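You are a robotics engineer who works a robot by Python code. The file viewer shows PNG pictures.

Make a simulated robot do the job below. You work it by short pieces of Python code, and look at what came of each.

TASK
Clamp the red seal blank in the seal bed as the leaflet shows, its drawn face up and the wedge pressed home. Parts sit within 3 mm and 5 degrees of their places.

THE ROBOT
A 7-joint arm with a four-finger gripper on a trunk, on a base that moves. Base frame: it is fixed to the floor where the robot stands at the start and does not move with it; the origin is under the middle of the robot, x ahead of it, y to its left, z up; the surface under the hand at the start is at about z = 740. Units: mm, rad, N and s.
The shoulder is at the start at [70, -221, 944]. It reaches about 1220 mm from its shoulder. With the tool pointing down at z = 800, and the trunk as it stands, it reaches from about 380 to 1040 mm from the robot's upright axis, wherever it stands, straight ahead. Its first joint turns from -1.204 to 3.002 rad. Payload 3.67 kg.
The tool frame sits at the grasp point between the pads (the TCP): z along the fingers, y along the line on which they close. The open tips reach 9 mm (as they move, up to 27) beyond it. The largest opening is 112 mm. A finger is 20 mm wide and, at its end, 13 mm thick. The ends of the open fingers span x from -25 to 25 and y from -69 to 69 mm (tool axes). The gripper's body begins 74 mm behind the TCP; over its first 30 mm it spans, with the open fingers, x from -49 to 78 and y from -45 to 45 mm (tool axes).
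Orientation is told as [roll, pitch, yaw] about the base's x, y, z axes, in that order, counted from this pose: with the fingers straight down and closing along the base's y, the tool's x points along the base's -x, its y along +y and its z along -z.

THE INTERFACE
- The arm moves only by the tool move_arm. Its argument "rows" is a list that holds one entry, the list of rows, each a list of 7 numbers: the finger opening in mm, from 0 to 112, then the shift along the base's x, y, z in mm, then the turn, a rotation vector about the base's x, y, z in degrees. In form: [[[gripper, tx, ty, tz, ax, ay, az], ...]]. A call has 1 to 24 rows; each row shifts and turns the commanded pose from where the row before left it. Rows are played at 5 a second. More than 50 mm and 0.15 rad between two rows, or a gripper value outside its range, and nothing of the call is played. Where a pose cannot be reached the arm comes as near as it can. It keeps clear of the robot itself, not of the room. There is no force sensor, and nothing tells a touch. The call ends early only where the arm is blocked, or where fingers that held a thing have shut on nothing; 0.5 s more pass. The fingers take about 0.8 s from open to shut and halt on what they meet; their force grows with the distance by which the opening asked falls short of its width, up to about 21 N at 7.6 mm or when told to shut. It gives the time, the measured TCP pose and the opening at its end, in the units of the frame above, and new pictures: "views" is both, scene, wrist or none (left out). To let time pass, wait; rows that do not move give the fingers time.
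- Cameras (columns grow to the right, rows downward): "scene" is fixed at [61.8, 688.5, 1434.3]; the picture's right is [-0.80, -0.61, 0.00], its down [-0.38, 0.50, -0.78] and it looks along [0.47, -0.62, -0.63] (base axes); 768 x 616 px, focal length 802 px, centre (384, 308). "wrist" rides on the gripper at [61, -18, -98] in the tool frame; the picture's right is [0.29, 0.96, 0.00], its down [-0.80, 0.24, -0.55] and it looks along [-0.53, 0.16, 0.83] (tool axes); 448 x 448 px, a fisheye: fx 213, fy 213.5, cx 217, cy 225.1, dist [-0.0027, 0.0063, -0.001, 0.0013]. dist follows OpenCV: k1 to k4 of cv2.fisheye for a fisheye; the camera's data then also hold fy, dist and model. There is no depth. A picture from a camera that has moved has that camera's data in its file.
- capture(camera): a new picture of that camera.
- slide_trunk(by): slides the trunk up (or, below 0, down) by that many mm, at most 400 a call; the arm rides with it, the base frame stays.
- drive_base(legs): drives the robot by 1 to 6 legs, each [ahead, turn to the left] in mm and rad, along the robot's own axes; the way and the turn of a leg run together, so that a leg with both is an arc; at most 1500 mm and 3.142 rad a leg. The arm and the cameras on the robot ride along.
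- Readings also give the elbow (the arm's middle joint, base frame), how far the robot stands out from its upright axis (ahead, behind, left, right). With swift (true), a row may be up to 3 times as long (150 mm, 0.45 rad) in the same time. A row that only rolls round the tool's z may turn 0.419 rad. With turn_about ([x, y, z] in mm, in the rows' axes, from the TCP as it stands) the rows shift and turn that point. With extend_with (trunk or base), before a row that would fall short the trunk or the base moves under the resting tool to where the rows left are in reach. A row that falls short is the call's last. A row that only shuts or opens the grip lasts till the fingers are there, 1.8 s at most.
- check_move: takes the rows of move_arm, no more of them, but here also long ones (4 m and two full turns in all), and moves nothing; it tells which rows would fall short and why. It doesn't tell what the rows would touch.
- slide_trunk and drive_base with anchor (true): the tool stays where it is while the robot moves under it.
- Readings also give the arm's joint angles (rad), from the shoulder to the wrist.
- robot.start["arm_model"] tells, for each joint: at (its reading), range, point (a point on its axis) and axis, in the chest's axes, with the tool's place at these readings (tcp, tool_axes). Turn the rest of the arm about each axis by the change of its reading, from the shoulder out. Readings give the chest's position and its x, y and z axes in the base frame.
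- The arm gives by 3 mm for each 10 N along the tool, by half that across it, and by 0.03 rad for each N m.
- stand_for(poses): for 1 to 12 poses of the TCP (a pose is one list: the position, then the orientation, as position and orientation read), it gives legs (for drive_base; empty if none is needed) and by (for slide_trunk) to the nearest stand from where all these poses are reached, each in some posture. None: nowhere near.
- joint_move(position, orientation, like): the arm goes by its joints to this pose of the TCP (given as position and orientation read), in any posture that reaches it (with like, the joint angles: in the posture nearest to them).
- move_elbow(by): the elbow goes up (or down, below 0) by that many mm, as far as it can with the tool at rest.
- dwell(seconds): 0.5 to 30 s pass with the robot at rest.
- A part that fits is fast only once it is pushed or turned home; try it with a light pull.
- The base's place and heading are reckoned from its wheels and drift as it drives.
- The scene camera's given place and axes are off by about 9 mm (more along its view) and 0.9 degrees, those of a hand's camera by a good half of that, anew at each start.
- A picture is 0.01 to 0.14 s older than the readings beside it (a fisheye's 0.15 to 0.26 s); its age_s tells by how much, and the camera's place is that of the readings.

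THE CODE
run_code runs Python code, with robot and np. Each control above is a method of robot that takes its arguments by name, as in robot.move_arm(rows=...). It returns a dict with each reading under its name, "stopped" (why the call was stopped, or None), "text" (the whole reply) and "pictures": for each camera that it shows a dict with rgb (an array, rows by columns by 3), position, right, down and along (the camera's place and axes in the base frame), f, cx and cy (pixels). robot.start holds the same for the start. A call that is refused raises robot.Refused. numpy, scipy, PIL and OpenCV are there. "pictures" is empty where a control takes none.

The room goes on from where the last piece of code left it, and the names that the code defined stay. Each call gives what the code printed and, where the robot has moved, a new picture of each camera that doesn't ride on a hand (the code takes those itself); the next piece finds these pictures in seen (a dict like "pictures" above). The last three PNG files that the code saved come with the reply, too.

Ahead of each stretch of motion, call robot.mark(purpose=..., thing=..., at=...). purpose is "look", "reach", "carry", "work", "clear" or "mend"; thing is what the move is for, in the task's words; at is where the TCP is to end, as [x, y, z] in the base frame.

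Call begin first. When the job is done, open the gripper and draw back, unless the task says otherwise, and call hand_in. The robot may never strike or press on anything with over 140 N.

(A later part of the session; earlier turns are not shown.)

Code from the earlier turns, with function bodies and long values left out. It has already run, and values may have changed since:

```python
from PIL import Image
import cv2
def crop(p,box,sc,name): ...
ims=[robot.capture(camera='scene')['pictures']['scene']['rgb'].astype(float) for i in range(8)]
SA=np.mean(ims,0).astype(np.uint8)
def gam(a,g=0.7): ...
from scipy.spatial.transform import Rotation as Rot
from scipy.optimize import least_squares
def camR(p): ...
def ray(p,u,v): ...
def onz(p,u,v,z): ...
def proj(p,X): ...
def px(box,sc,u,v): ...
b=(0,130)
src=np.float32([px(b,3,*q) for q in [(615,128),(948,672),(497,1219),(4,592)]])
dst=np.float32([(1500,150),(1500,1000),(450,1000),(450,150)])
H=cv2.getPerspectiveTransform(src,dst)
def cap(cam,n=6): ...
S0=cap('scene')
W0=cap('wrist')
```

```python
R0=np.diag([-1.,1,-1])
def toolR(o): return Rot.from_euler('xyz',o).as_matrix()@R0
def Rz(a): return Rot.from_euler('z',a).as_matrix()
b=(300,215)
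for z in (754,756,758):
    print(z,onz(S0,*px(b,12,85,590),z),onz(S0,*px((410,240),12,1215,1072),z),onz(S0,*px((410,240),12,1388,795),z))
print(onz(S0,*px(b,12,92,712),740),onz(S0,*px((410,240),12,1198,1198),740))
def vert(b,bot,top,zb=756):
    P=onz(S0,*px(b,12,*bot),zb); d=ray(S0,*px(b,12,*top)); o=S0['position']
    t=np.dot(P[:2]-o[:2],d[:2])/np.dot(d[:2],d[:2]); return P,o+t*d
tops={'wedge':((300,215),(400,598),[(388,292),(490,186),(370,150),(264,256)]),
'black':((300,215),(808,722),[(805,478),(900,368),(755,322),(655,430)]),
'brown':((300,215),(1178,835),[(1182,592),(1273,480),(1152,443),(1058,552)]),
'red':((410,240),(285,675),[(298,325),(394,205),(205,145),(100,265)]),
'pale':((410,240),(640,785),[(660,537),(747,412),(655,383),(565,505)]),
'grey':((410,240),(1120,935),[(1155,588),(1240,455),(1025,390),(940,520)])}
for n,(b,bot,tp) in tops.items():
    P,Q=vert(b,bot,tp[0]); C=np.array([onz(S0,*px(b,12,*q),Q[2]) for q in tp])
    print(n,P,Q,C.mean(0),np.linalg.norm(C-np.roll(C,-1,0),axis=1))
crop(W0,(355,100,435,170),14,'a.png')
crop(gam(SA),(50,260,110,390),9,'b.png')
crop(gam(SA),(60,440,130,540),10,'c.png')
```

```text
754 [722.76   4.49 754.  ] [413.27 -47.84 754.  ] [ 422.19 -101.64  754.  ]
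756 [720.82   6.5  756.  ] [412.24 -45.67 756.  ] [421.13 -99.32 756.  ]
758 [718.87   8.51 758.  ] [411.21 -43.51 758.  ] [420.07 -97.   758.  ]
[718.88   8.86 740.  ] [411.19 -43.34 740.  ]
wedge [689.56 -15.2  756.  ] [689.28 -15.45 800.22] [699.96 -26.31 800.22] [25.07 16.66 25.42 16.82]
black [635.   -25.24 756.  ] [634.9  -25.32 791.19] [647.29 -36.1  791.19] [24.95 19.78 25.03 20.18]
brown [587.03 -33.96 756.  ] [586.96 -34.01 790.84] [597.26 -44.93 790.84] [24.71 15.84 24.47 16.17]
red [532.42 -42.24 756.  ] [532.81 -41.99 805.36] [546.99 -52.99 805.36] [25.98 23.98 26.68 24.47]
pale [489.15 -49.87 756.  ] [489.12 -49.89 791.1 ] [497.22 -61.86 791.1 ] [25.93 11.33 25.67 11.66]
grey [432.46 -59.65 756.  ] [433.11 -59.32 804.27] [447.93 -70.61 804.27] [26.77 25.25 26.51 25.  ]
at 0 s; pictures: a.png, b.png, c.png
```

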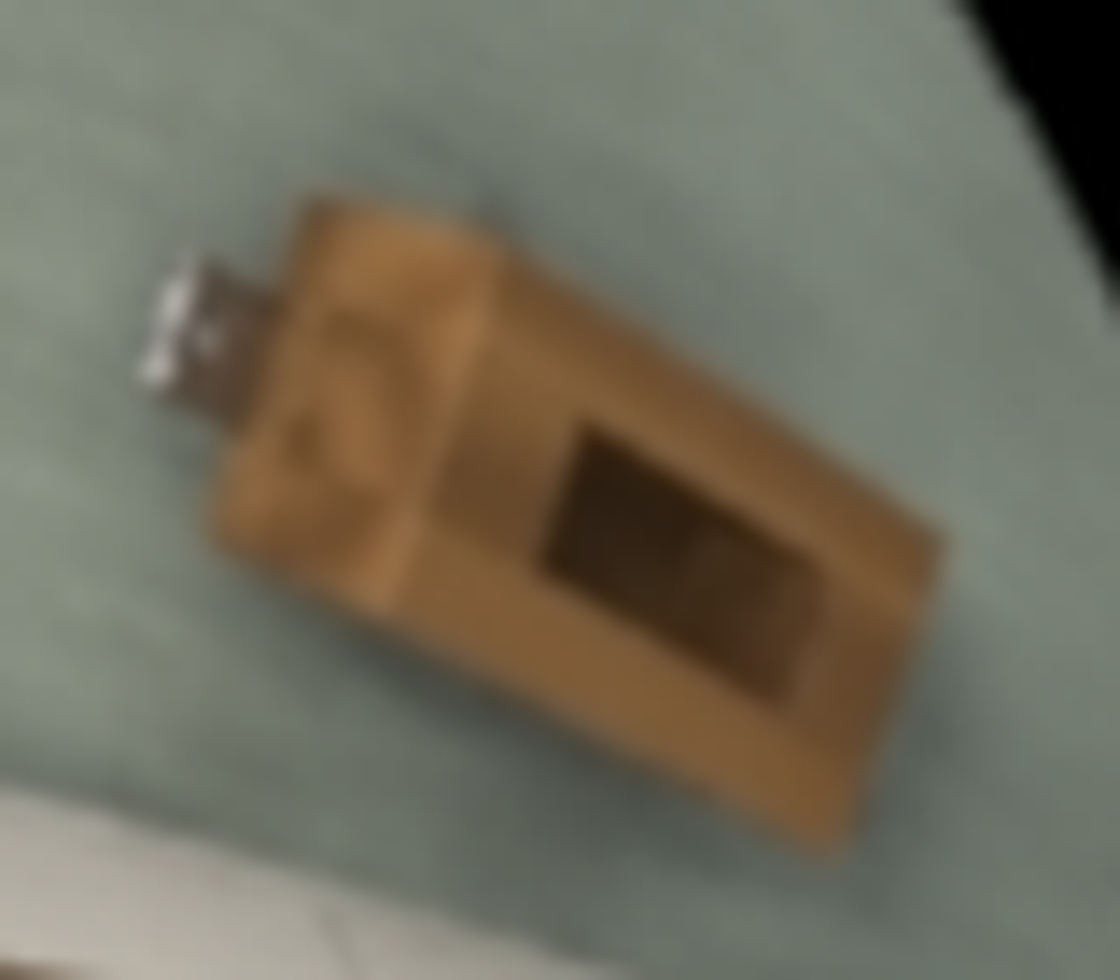

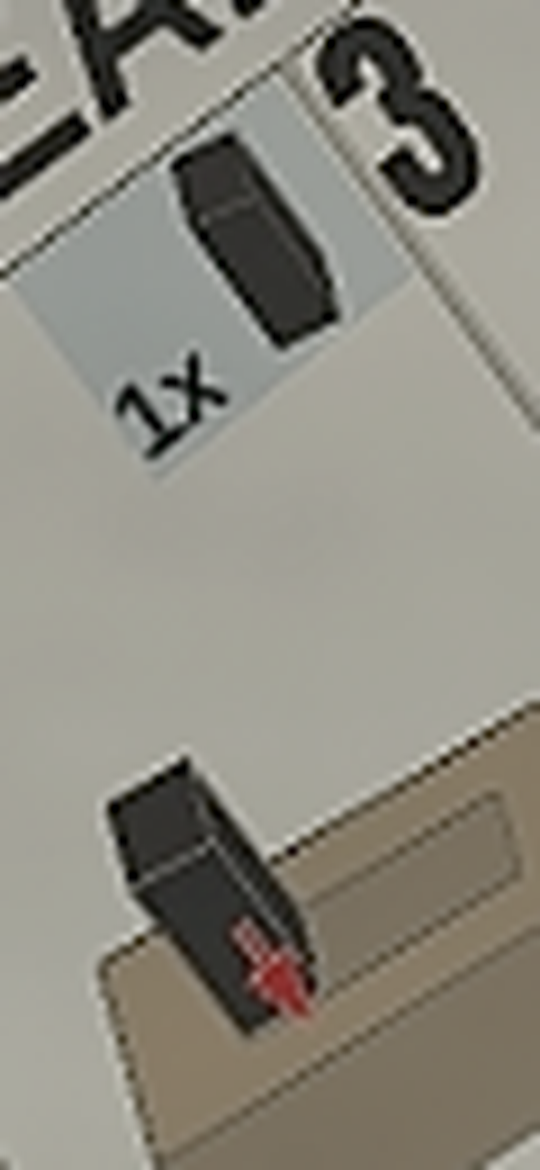

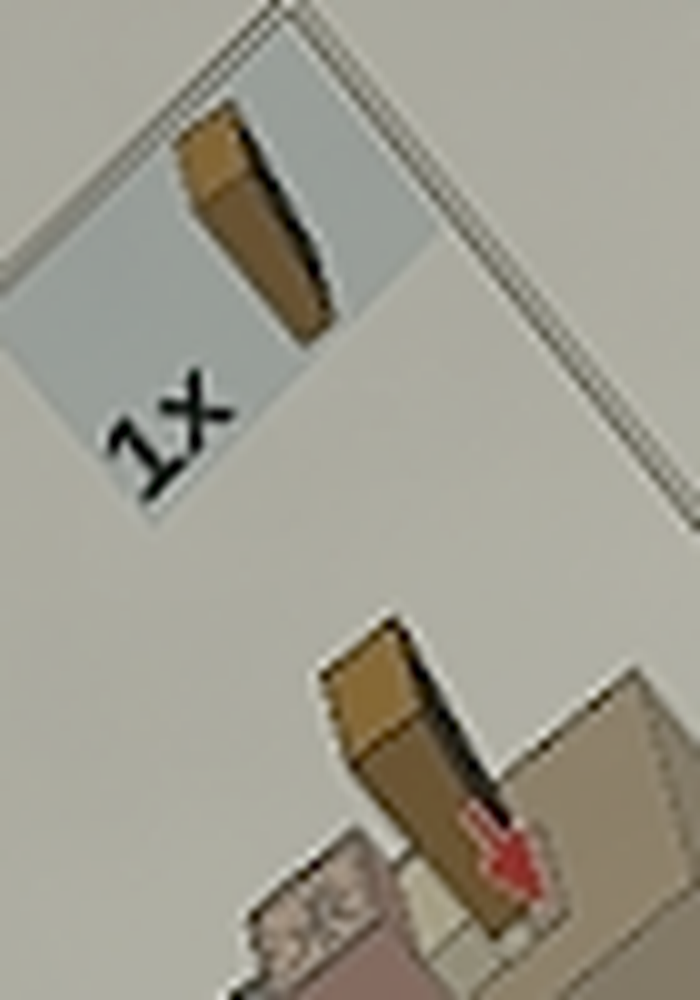

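```python
from scipy.ndimage import map_coordinates
from PIL import ImageDraw
PAR={};PRI={}
def addp(n,v,s):
    PAR[n]=np.array(v,float); PRI[n]=(np.array(v,float),np.array(s,float)*np.ones(len(v)))
dg=np.pi/180
addp('sc',[0]*6,[6,6,9,.6*dg,.6*dg,.6*dg]); addp('wc',[0]*6,[3.5,3.5,5,.4*dg,.4*dg,.4*dg])
addp('zt',[740],[4])
addp('rack',[569.5,-44,9.6*dg,312,54.3,18],[20,20,.1,10,5,3])
addp('bed',[477.7,299,-82.6*dg,125.2,60.6,45],[20,20,.1,10,5,3])
addp('slot',[-36.3,35.1,25.7,0],[3,3,2,.01])
init={'wedge':(698,-24.3,16.7,25,802),'black':(645.5,-34,20,25,793),'brown':(595.7,-42.8,16,25,793),'red':(545.6,-50.8,24,26,807),'pale':(496,-59.6,12,25,793),'grey':(446.8,-68.4,24,26,807)}
for n,(x,y,t,w_,z) in init.items():
    addp('r_'+n,[x,y,9.6*dg,z-740],[20,20,3*dg,5]); addp('d_'+n,[t,w_],[2,2])
addp('taper',[0.12],[.05])
# nominal wrist mount from the start picture
st=robot.capture(camera='wrist'); print(st['position'],st['orientation'],st['width'])
Rt0=toolR(st['orientation']); WM_R=Rt0.T@camR(W0); WM_p=Rt0.T@(W0['position']-np.array(st['position'])); print(WM_p,WM_R.T*1000)
def toolpose(p):
    R=camR(p)@WM_R.T; return p['position']-R@WM_p,R
def vcam(v,P):
    p=v['pic']; 
    if '_R' not in v: v['_R']=camR(p)
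    R=v['_R']; d=P['wc'] if v['kind']=='wrist' else P['sc']
    o=p['position']+R@d[:3]; R=R@Rot.from_rotvec(d[3:]).as_matrix()
    if v['kind']=='wrist' and v.get('e'):
        e=P[v['e']]; Re=Rot.from_rotvec(e[3:]).as_matrix(); t=v['tool'][0]
        o=t+e[:3]+Re@(o-t); R=Re@R
    return o,R
def vtool(v,P):
    t,R=v['tool']
    if v.get('e'):
        e=P[v['e']]; return t+e[:3],Rot.from_rotvec(e[3:]).as_matrix()@R
    return t,R
def vproj(v,P,X,oR=None):
    o,R=oR or vcam(v,P); p=v['pic']; c=(np.atleast_2d(X)-o)@R
    if v['kind']=='wrist':
        r=np.hypot(c[:,0],c[:,1]); t=np.arctan2(r,c[:,2]); k=p['dist']
        td=t*(1+k[0]*t**2+k[1]*t**4+k[2]*t**6+k[3]*t**8)
        return np.c_[p['cx']+p['f']*td*c[:,0]/r,p['cy']+p['fy']*td*c[:,1]/r]
    return np.c_[p['cx']+p['f']*c[:,0]/c[:,2],p['cy']+p['f']*c[:,1]/c[:,2]]
def vpic(v,P=None):
    o,R=vcam(v,P or PAR); q=dict(v['pic']); q.update(position=o,right=R[:,0],down=R[:,1],along=R[:,2]); return q
SG=np.array([[-1,-1],[1,-1],[1,1],[-1,1]])
def boxv(t,w,h,taper=0):
    V=np.r_[np.c_[SG*[t/2,w/2],np.zeros(4)],np.c_[SG*[t/2,w/2],-h*np.ones(4)]]
    V[[5,6],0]-=taper*h; return V
def verts(name,P,v=None):
    zt=P['zt'][0]
    if name in('rack','bed'):
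        x,y,a,L,W,H=P[name]; return boxv(L,W,H)@Rz(a).T+[x,y,zt+H]
    if name=='slot':
        x,y,a,L,W,H=P['bed']; u0,u1,w_,off=P['slot']
        return (boxv(u1-u0,w_,34)+[(u0+u1)/2,off,0])@Rz(a).T+[x,y,zt+H]
    k,n=name.split('_')[:2]; t,w_=P['d_'+n]; tp=P['taper'][0] if n=='wedge' else 0
    if k=='r':
        x,y,a,h=P[name]; return boxv(t,w_,h-P['rack'][5],tp)@Rz(a).T+[x,y,zt+h]
    if k=='h':   # held: top centre in the upright tool frame
        q=P[name]; tt,Rt=vtool(v,P)
        return (boxv(t,w_,P['L_'+n][0],tp)@Rot.from_rotvec(q[3:]).as_matrix().T+q[:3])@(Rt@R0).T+tt
    if k=='b':   # in bed: top centre in the bed's frame (origin at top face)
        q=P[name]; x,y,a,L,W,H=P['bed']
        return (boxv(t,w_,q[2],tp)@Rot.from_rotvec(q[3:]).as_matrix().T+q[:3])@Rz(a).T+[x,y,zt+H]
FACES=[(0,1,2,3),(7,6,5,4),(0,4,5,1),(1,5,6,2),(2,6,7,3),(3,7,4,0)]
EDGES=[(0,1),(1,2),(2,3),(3,0),(4,5),(5,6),(6,7),(7,4),(0,4),(1,5),(2,6),(3,7)]
def planes(V):
    N=np.array([np.cross(V[f[1]]-V[f[0]],V[f[2]]-V[f[1]]) for f in FACES]); N/=np.linalg.norm(N,axis=1)[:,None]
    return N,np.array([N[i]@V[f[0]] for i,f in enumerate(FACES)])
def hits(o,X,pl,grow):
    N,d=pl; a=N@o-d-grow; b=N@(X-o); t0,t1=0,1
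    for ai,bi in zip(a,b):
        if abs(bi)<1e-9:
            if ai>0: return False
        elif bi<0: t0=max(t0,-ai/bi)
        else: t1=min(t1,-ai/bi)
    return t0<t1
def samples(v,P,step=4):
    o,R=vcam(v,P); VV={n:verts(n,P,v) for n in v['objs']}; PL={n:planes(V) for n,V in VV.items() if n!='slot'}
    for i,V in enumerate(v.get('occ',[])): PL['occ%d'%i]=planes(V)
    out=[]
    for n,V in VV.items():
        for ei,(i,j) in enumerate(EDGES):
            if n=='slot' and ei>3: continue
            uv=vproj(v,P,V[[i,j]]); Lp=np.linalg.norm(uv[1]-uv[0])
            if Lp<6: continue
            m=max(1,min(int((Lp-4)/step),10)); 
            for k in range(m):
                s=(2+(Lp-4)*(k+.5)/m)/Lp; X=V[i]+s*(V[j]-V[i])
                if any(hits(o,X,pl,-0.05 if (nn==n or nn in('rack','bed') or (n=='slot' and nn[:2]=='b_') or (n[:2]=='b_' and nn[:2]=='b_')) else 1.0) for nn,pl in PL.items()): continue
                q=vproj(v,P,[X,X+(V[j]-V[i])*.01]); tg=q[1]-q[0]; tg/=np.linalg.norm(tg); c=q[0]
                h,w_=v['pic']['rgb'].shape[:2]
                if not(5<c[0]<w_-5 and 5<c[1]<h-5): continue
                if v.get('mask') is not None and v['mask'][int(c[1]),int(c[0])]: continue
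                out.append((n,ei,s,c,tg,min(3,(Lp-4)/m/2)))
    return out
def measure(v,P,rng=2.5,thr=4):
    im=v['pic']['rgbf']; obs=[]; SM=samples(v,P)
    for (n,ei,s,c,tg,hl) in SM:
        if (n,ei) in v.get('skip',()): continue
        nr=np.array([-tg[1],tg[0]])
        # leave out edges with a near parallel neighbour
        if any((n2,e2)!=(n,ei) and abs(t2@tg)>.9 and abs((c2-c)@nr)<(3.2 if v['kind']=='wrist' else 2.2) and abs((c2-c)@tg)<4 for (n2,e2,_,c2,t2,_) in SM): continue
        ds=np.arange(-rng-2,rng+2.01,.25); ts=np.linspace(-hl,hl,7)
        G=c+ds[:,None,None]*nr+ts[None,:,None]*tg
        pr=np.stack([map_coordinates(im[...,ch],[G[...,1],G[...,0]],order=1).mean(1) for ch in range(3)],1)
        g=np.linalg.norm(pr[4:]-pr[:-4],axis=1); dd=ds[2:-2]
        g=np.convolve(g,[.25,.5,.25],'same')
        pk=[k for k in range(1,len(g)-1) if g[k]>=g[k-1] and g[k]>g[k+1] and abs(dd[k])<=rng and g[k]>thr]
        if not pk: continue
        k=max(pk,key=lambda k:g[k]*np.exp(-.5*(dd[k]/rng)**2))
        a=k;b=k
        while a>0 and g[a-1]>.6*g[k] and g[a-1]<=g[a]*1.02: a-=1
        while b<len(g)-1 and g[b+1]>.6*g[k] and g[b+1]<=g[b]*1.02: b+=1
        ww=g[a:b+1]-.6*g[k]; d=(ww@dd[a:b+1])/ww.sum()
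        obs.append((n,ei,s,c+d*nr,nr,np.hypot(.3,3/g[k])))
    v['obs']=obs; v['pack']={}
    for n in set(o[0] for o in obs):
        oo=[o for o in obs if o[0]==n]
        v['pack'][n]=(np.array([EDGES[o[1]] for o in oo]),np.array([o[2] for o in oo]),np.array([o[3] for o in oo]),np.array([o[4] for o in oo]),np.array([o[5] for o in oo]))
def vres(v,P,pts=False):
    r=[]; oR=vcam(v,P)
    if pts:
        for (n,i,uv) in v.get('pts',[]): r.append((vproj(v,P,verts(n,P,v)[i],oR)[0]-uv)/.6)
    else:
        for n,(ij,s,c,nr,sg) in v['pack'].items():
            V=verts(n,P,v); X=V[ij[:,0]]*(1-s[:,None])+V[ij[:,1]]*s[:,None]
            e=((vproj(v,P,X,oR)-c)*nr).sum(1)/sg
            r.append(np.sign(e)*np.sqrt(2.25*np.log1p(e*e/2.25)))
    return np.concatenate(r) if r else np.zeros(0)
COV={}
def solve(views,free=None,pts=False,nfev=12):
    free=free or list(PAR); ix=np.cumsum([0]+[len(PAR[n]) for n in free])
    def un(x):
        P=dict(PAR); P.update({n:x[ix[i]:ix[i+1]] for i,n in enumerate(free)}); return P
    m=np.concatenate([PRI[n][0] for n in free]); sg=np.concatenate([PRI[n][1] for n in free])
    def f(x):
        P=un(x); return np.concatenate([vres(v,P,pts) for v in views]+[(x-m)/sg])
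    s=least_squares(f,np.concatenate([PAR[n] for n in free]),x_scale=sg,max_nfev=nfev)
    PAR.update(un(s.x)); sd=np.sqrt(np.diag(np.linalg.inv(s.jac.T@s.jac)))
    COV.update({n:sd[ix[i]:ix[i+1]] for i,n in enumerate(free)}); return np.sqrt(2*s.cost/len(s.fun))
def fit(views,free=None,rngs=(2.5,1.5,1.2)):
    for r in rngs:
        for v in views: measure(v,PAR,r)
        c=solve(views,free)
    print('rms',round(c,3),[len(v['obs']) for v in views])
def show(v,box,sc,name,g=.7,obs=True):
    im=Image.fromarray(gam(v['pic']['rgb'],g)).crop(box); im=im.resize((int(im.width*sc),int(im.height*sc)),Image.BICUBIC); D=ImageDraw.Draw(im)
    T=lambda q:tuple((np.array(q)+.5-box[:2])*sc)
    for (n,ei,s,c,tg,hl) in samples(v,PAR): D.line([T(c-tg*hl*.8),T(c+tg*hl*.8)],fill=(0,255,255))
    if obs:
      for o in v.get('obs',[]):
        x,y=T(o[3]); D.ellipse([x-1.5,y-1.5,x+1.5,y+1.5],fill=(255,0,255))
    im.save(name)
def pp(*ns):
    for n in ns or PAR:
        k=np.ones(len(PAR[n]))
        if n in('sc','wc') or n[:2] in('e_','h_','b_'): k[3:]=1/dg
        elif n in('rack','bed') or n[:2]=='r_': k[2]=1/dg
        print(n,PAR[n]*k,'+-',COV.get(n,0*k)*k)
ALL=['rack','bed','slot']+['r_'+n for n in init]
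vs0=dict(kind='scene',pic=S0,objs=ALL); 
addp('e_0',[0]*6,[.3,.3,.3,.0015,.0015,.0015])
vw0=dict(kind='wrist',pic=W0,objs=ALL,tool=toolpose(W0),e='e_0')
b=(220,395)
vs0['pts']=[('bed',3,px(b,7,101,610)),('bed',0,px(b,7,441,787)),('bed',1,px(b,7,905,213)),('bed',2,px(b,7,590,70)),('bed',7,px(b,7,135,803)),('bed',4,px(b,7,460,972)),('bed',5,px(b,7,912,405)),
 ('slot',3,px(b,7,305,533)),('slot',0,px(b,7,446,604)),('slot',1,px(b,7,718,284)),('slot',2,px(b,7,580,221)),
 ('rack',2,px((300,215),12,85,590)),('rack',3,px((410,240),12,1215,1072)),('rack',0,px((410,240),12,1388,795)),('rack',6,px((300,215),12,92,712)),('rack',7,px((410,240),12,1198,1198))]
for n,(b,bot,tp) in tops.items():
    vs0['pts']+=[('r_'+n,i,px(b,12,*q)) for i,q in zip((3,0,1,2),tp)]+[('r_'+n,7,px(b,12,*bot))]
b=(355,100);b2=(200,10)
vw0['pts']=[('bed',0,px(b,14,952,535)),('bed',3,px(b,14,838,868)),('bed',5,px(b,14,305,192)),('bed',6,px(b,14,203,530)),('slot',1,px(b,14,587,415)),('slot',2,px(b,14,532,570)),
('rack',0,px(b2,7,250,75)),('rack',1,px(b2,7,110,1245)),('rack',2,px(b2,7,315,1268)),('r_red',3,px(b2,7,408,520)),('r_red',2,px(b2,7,394,642)),('r_black',2,px(b2,7,314,1047)),('r_black',1,px(b2,7,210,1038)),('r_pale',3,px(b2,7,422,340))]
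print(solve([vs0,vw0],pts=True,nfev=30))
fit([vs0,vw0]); pp()
show(vs0,(295,215,535,345),6,'a.png'); show(vs0,(220,395,365,550),7,'b.png'); show(vw0,(200,10,440,200),6,'c.png')
```

```text
Traceback (most recent call last):
  File "code6", line 18, in <module>
    st=robot.capture(camera='wrist'); print(st['position'],st['orientation'],st['width'])
                                            ~~^^^^^^^^^^^^
KeyError: 'position'
at 0 s; pictures: none, as the robot has not moved
```

```python
import linecache
src=''.join(linecache.getlines('code6'))
print(len(src))
exec(src.replace("st=robot.capture(camera='wrist')","st=robot.start"))
```

```text
9940
[632.1, -67.9, 1040.0] [0.0, 0.002, 0.0] 111.9
[ 61.19 -18.8  -96.78] [[ 287.5   957.78   -1.12]
 [-796.63  238.48 -555.43]
 [-531.71  160.58  831.56]]
0.39110355524475643
rms 0.53 [291, 97]
sc [-0.8  -3.65 -0.25 -0.19 -0.07 -0.46] +- [4.37 3.35 7.   0.11 0.21 0.18]
wc [-0.48 -1.36  1.24 -0.2   0.08  0.28] +- [3.04 2.9  3.32 0.21 0.2  0.23]
zt [740.36] +- [3.16]
rack [570.86 -42.03  10.36 311.14  55.4   19.43] +- [3.25 3.02 0.28 2.14 0.64 0.28]
bed [477.81 300.14 -82.46 124.96  59.94  45.53] +- [3.28 3.44 0.28 0.86 0.43 0.4 ]
slot [-35.79  35.5   25.81   0.  ] +- [0.31 0.32 0.24 0.01]
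r_wedge [696.71 -17.59  10.15  64.54] +- [3.4  3.16 0.97 0.63]
d_wedge [17.01 24.33] +- [0.34 0.55]
r_black [644.07 -27.43  10.12  56.4 ] +- [3.3  3.1  0.96 0.58]
d_black [19.72 23.87] +- [0.28 0.58]
r_brown [594.61 -36.45  10.19  56.55] +- [3.25 3.05 1.01 0.63]
d_brown [15.86 24.32] +- [0.27 0.71]
r_red [545.5  -45.48  10.73  70.73] +- [3.22 3.   0.74 0.62]
d_red [24.95 24.75] +- [0.28 0.52]
r_pale [496.49 -55.05  11.07  56.14] +- [3.24 3.   0.89 0.6 ]
d_pale [12.29 24.65] +- [0.24 0.76]
r_grey [447.34 -64.42  10.86  69.95] +- [3.3  2.98 0.6  0.6 ]
d_grey [24.83 25.48] +- [0.26 0.43]
taper [0.13] +- [0.01]
e_0 [-0.   -0.01 -0.01  0.01 -0.01 -0.01] +- [0.3  0.3  0.3  0.08 0.08 0.08]
at 0 s; pictures: a.png, b.png, c.png
```

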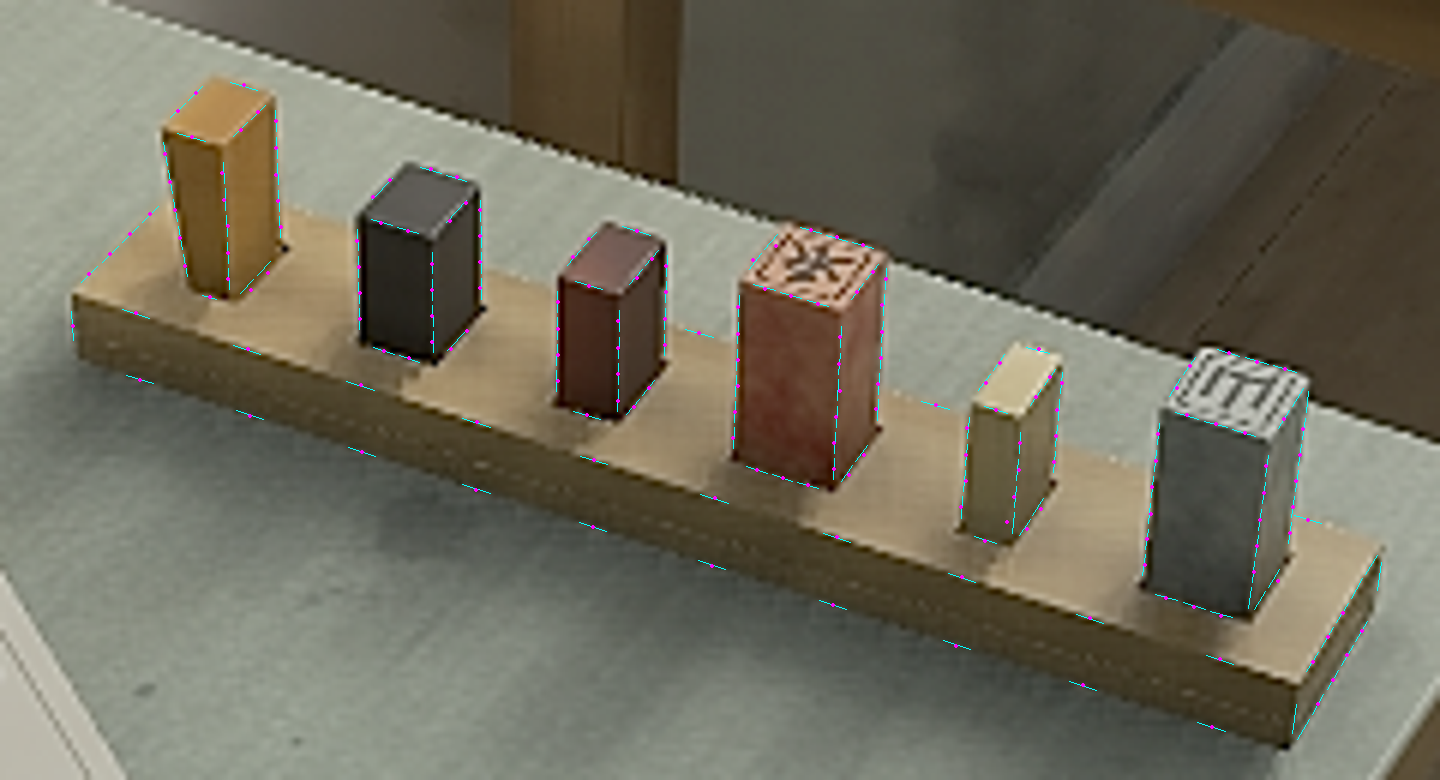

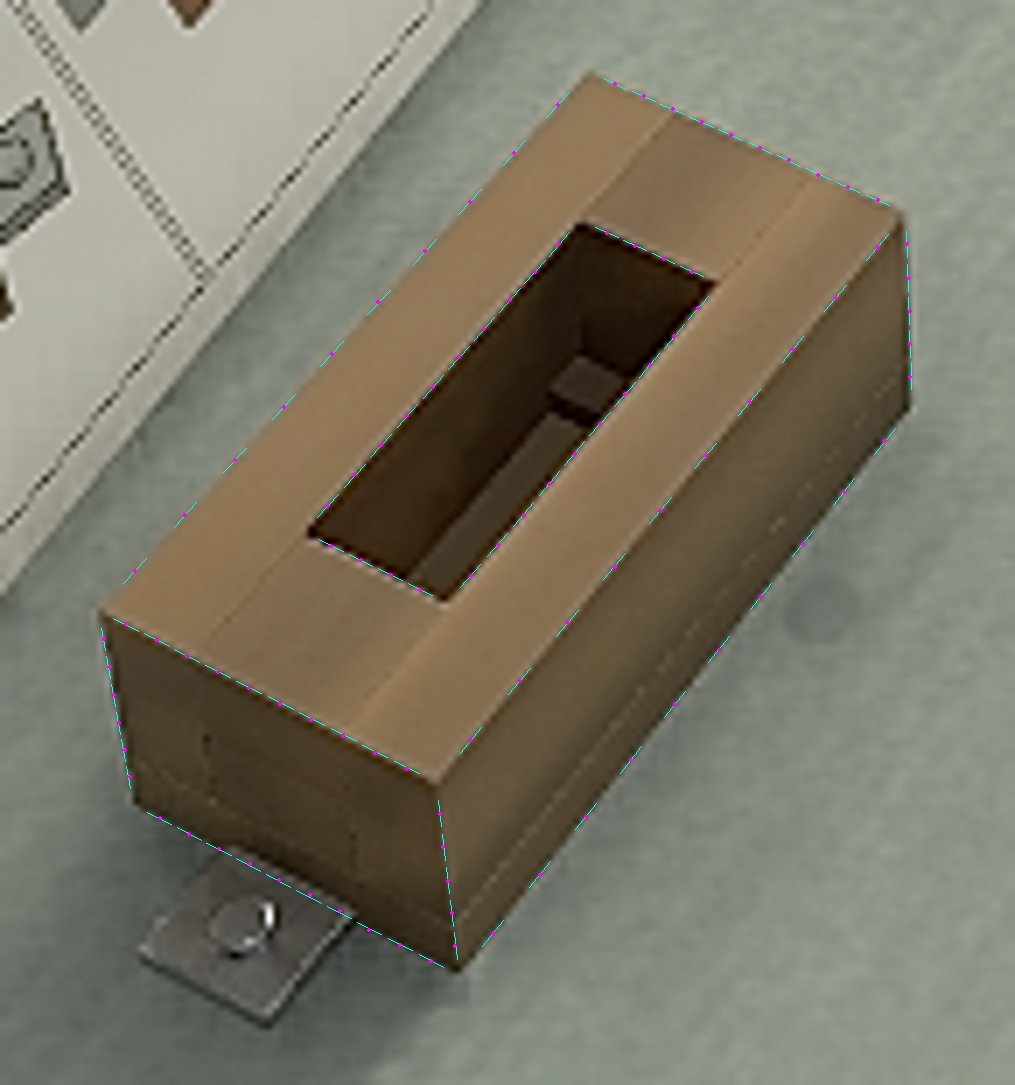

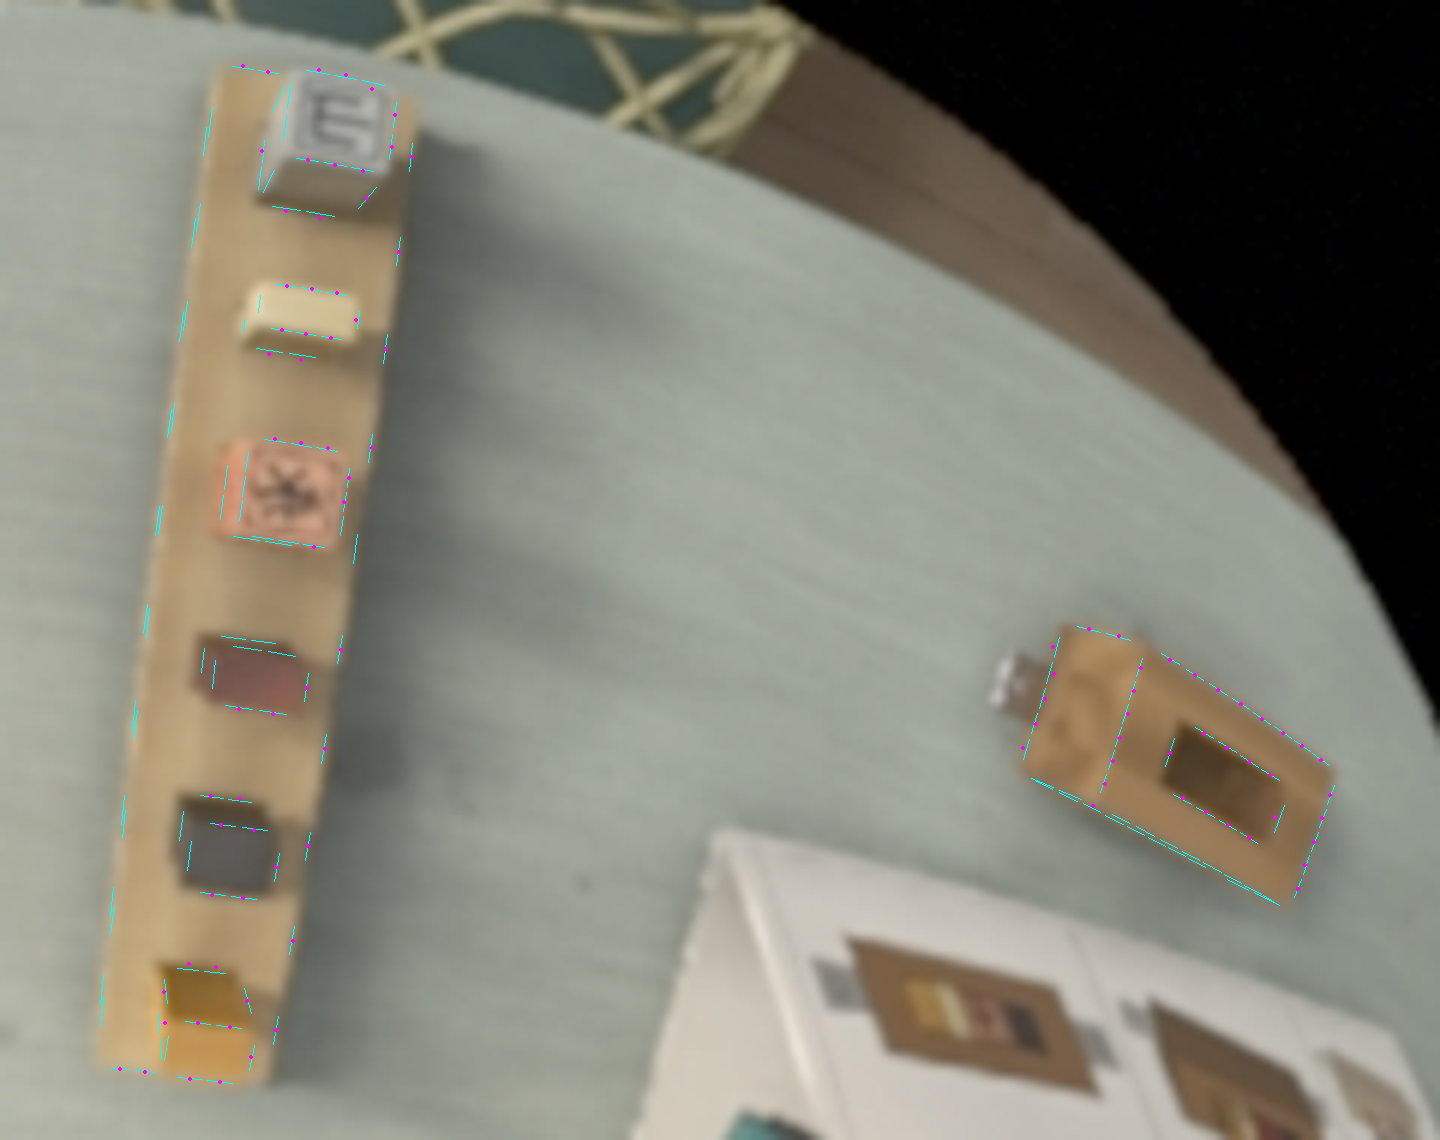

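```python
CMD={'p':np.array(robot.start['position'],float),'R':Rot.from_euler('xyz',[0,0,0]),'g':112.}
LOG=[]
def ease(n):
    t=np.arange(1,n+1)/n; a=.3
    return np.where(t<a,t*t/(2*a*(1-a)),np.where(t>1-a,1-(1-t)**2/(2*a*(1-a)),(t-a/2)/(1-a)))
def plan(p,yaw=None,g=None,n=None,via=None,rp=None,gwin=(0,1),rwin=(0,1),v=42):
    p=np.array(p,float); C=np.array([CMD['p']]+[np.array(q,float) for q in (via or [])]+[p])
    t=np.linspace(0,1,400)
    if len(C)>2:
        from scipy.interpolate import BSpline
        k=2; kn=np.r_[[0]*k,np.linspace(0,1,len(C)-k+1),[1]*k]; B=BSpline(kn,C,k)(t)
    else: B=C[0]+t[:,None]*(C[1]-C[0])
    sl=np.r_[0,np.cumsum(np.linalg.norm(np.diff(B,axis=0),axis=1))]+t*1e-6
    e=CMD['R'].as_euler('xyz')
    if yaw is not None: e[2]=yaw
    if rp is not None: e[:2]=rp
    R1=Rot.from_euler('xyz',e); rv=(R1*CMD['R'].inv()).as_rotvec()
    n=n or int(max(1,np.ceil(sl[-1]/.7/v),np.ceil(np.linalg.norm(rv)/.7/.14/(rwin[1]-rwin[0]))))
    s=np.r_[0,ease(n)]; Pn=np.stack([np.interp(s*sl[-1],sl,B[:,i]) for i in range(3)],1)
    g=CMD['g'] if g is None else g
    sr=np.clip((s-rwin[0])/(rwin[1]-rwin[0]),0,1); sg=np.clip((s-gwin[0])/(gwin[1]-gwin[0]),0,1)
    rows=[[float(CMD['g']+(g-CMD['g'])*sg[i+1]),*map(float,Pn[i+1]-Pn[i]),*map(float,rv*(sr[i+1]-sr[i])/dg)] for i in range(n)]
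    return rows,dict(p=p,R=R1,g=g)
def play(rows,new):
    r=robot.move_arm(rows=[rows]); CMD.update(new); LOG.append(r)
    print('t',r['clock'],'pos',r['position'],'cmd',CMD['p'],'ori',np.array(r['orientation'])/dg,'cmd',CMD['R'].as_euler('xyz')/dg,'w',r['width'],'stopped',r['stopped'])
    return r
def go(p,**k): return play(*plan(p,**k))
def grip(g): return play([[g,0,0,0,0,0,0]],dict(g=g))
NV=[0]
def wview(objs,**k):
    p=cap('wrist'); NV[0]+=1; e='e_%d'%NV[0]; addp(e,[0]*6,[.2,.2,.2,.0015,.0015,.0015])
    return dict(kind='wrist',pic=p,objs=list(objs),tool=toolpose(p),e=e,**k)
def sview(objs,w=None,**k):
    v=dict(kind='scene',pic=cap('scene'),objs=list(objs),**k)
    if w: v['tool']=w['tool']; v['e']=w['e']
    return v
x,y,a,h=PAR['r_black']
robot.mark(purpose='reach',thing='black packer',at=[x,y,808])
r=go([x,y,862],yaw=10.3*dg,g=44)
print(r['text'])
vw1=wview(ALL); vs1=sview(ALL,vw1)
show(vw1,(0,0,448,448),3,'a.png'); crop(gam(vs1['pic']['rgb'],.6),(300,120,440,290),7,'b.png')
```

```text
t 1.9 pos [643.6, -25.8, 861.9] cmd [644.07 -27.43 862.  ] ori [ 0.17 -0.06 10.37] cmd [ 0.   0.  10.3] w 43.6 stopped None
clock: 1.9
position: [643.6, -25.8, 861.9]
orientation: [0.003, -0.001, 0.181]
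width: 43.6
joint angles: [2.714, -0.058, 0.358, 1.951, -0.133, -0.771, 0.264]
elbow: [318.2, -179.2, 1401.1]
joints allow a turn about the tool's z of: [0.873, -4.014]
trunk travel left (down, up): [-392.0, 448.0]
robot x, y, heading: [-1.9, -1.3, -0.0]
stands out: [713.0, 280.0, 300.0, 300.0]
chest position: [0.9, 0.3, 943.7]
chest axes: [[1.0, 0.0, -0.0001], [0.0, 1.0, 0.0002], [0.0001, -0.0002, 1.0]]
at 2 s; pictures: scene, a.png, b.png
```

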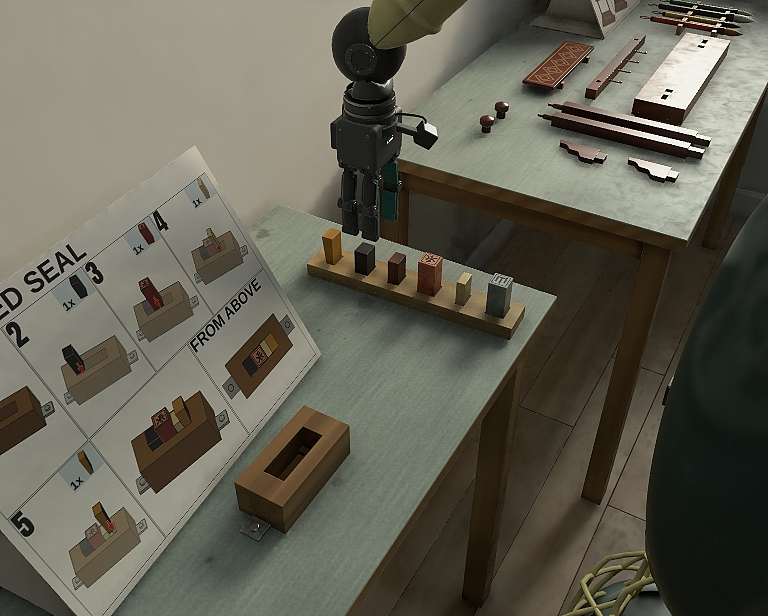

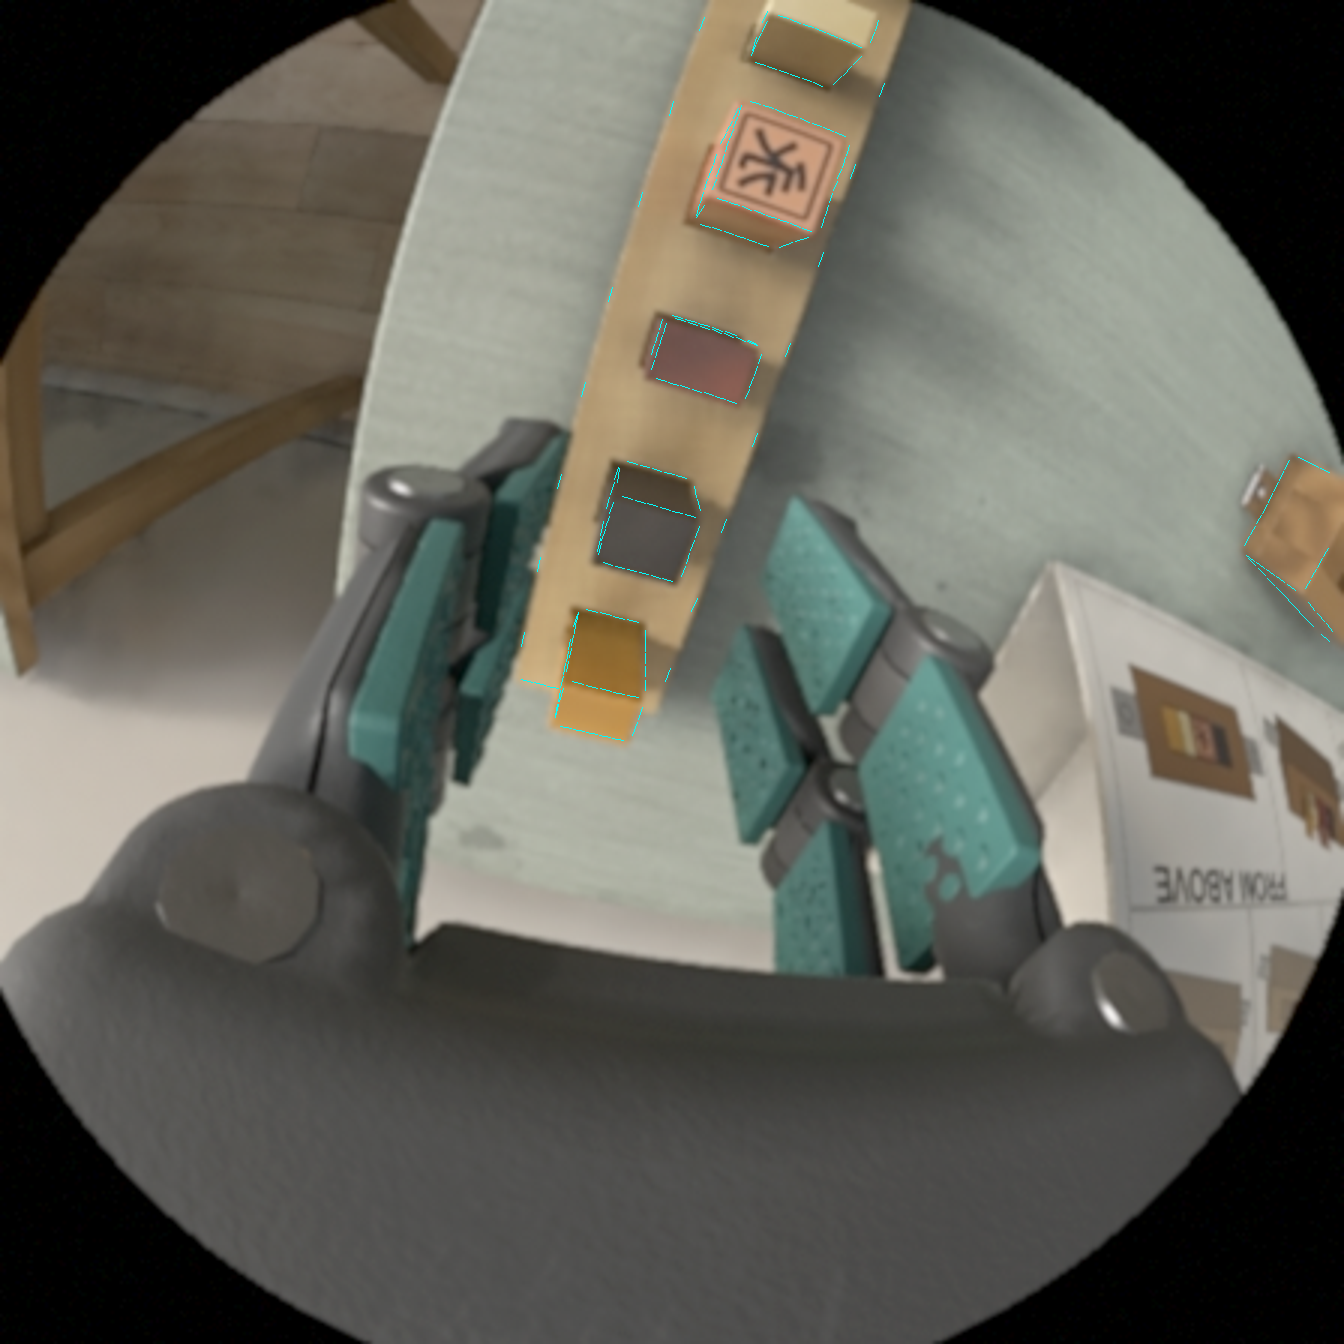

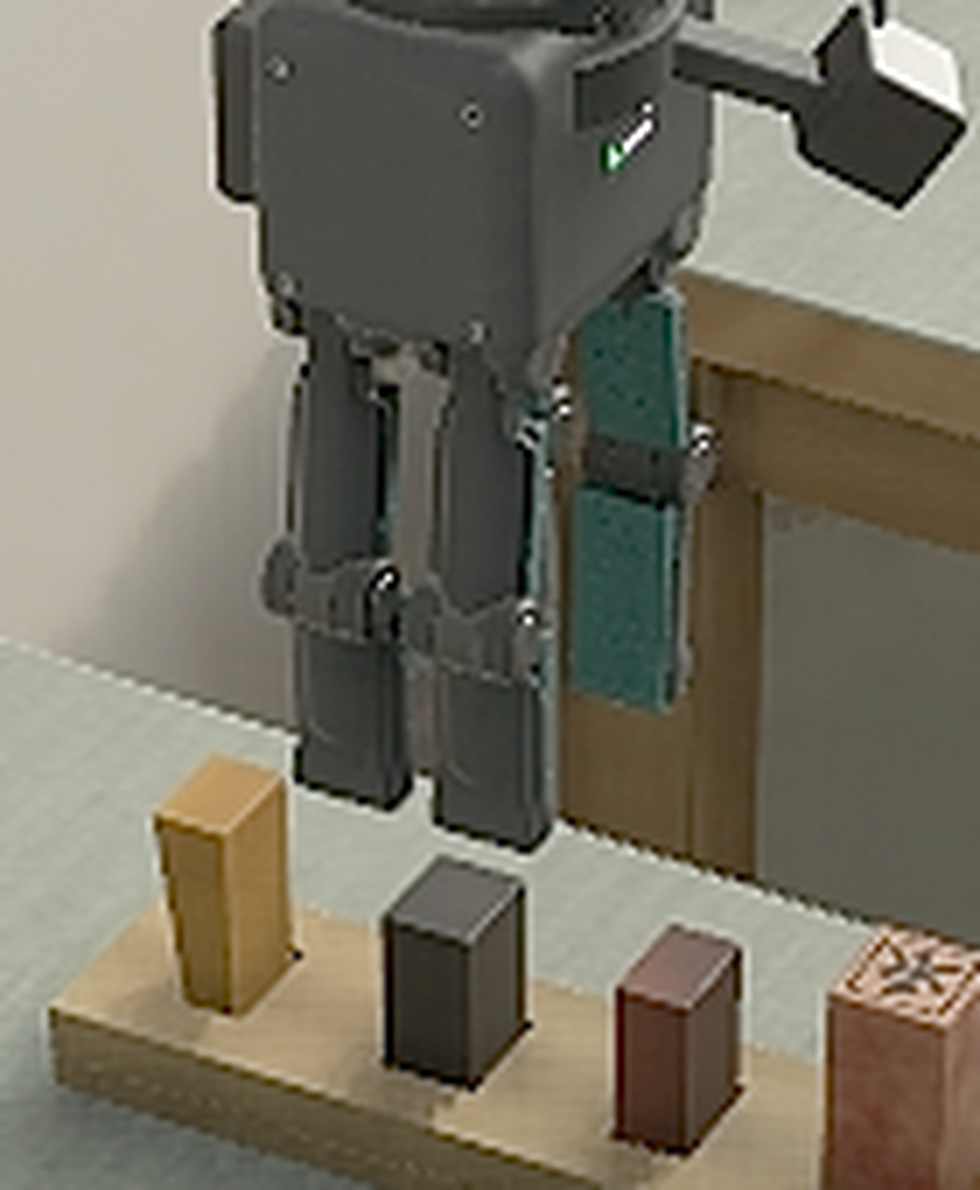

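```python
print(vw1['tool'][0],Rot.from_matrix(vw1['tool'][1]@R0).as_euler('xyz')/dg)
def fk(r):
    m=robot.start['arm_model']; q=np.array(r['joint angles'])-m['at']
    p=np.array(m['tcp']); R=np.array(m['tool_axes']).T
    for i in range(6,-1,-1):
        ax=np.array(m['axis'][i]); Q=Rot.from_rotvec(ax/np.linalg.norm(ax)*q[i]).as_matrix(); c=np.array(m['point'][i]); p=c+Q@(p-c); R=Q@R
    C=np.array(r['chest axes']).T
    return np.array(r['chest position'])+C@p, Rot.from_matrix(C@R@R0).as_euler('xyz')/dg
print(fk(robot.start),fk(r))
crop(gam(vw1['pic']['rgb']),(130,125,310,295),7,'a.png')
crop(gam(W0['rgb']),(40,120,400,330),4,'b.png')
crop(gam(S0['rgb'],.6),(330,0,460,115),9,'c.png')
```

```text
[643.86 -26.11 862.52] [ 0.14  0.04 10.44]
(array([ 632.66,  -66.84, 1039.93]), array([ 0.  , -0.01, -0.07])) (array([645.09, -24.79, 861.98]), array([ 0.23, -0.14, 10.39]))
at 2 s; pictures: a.png, b.png, c.png
```

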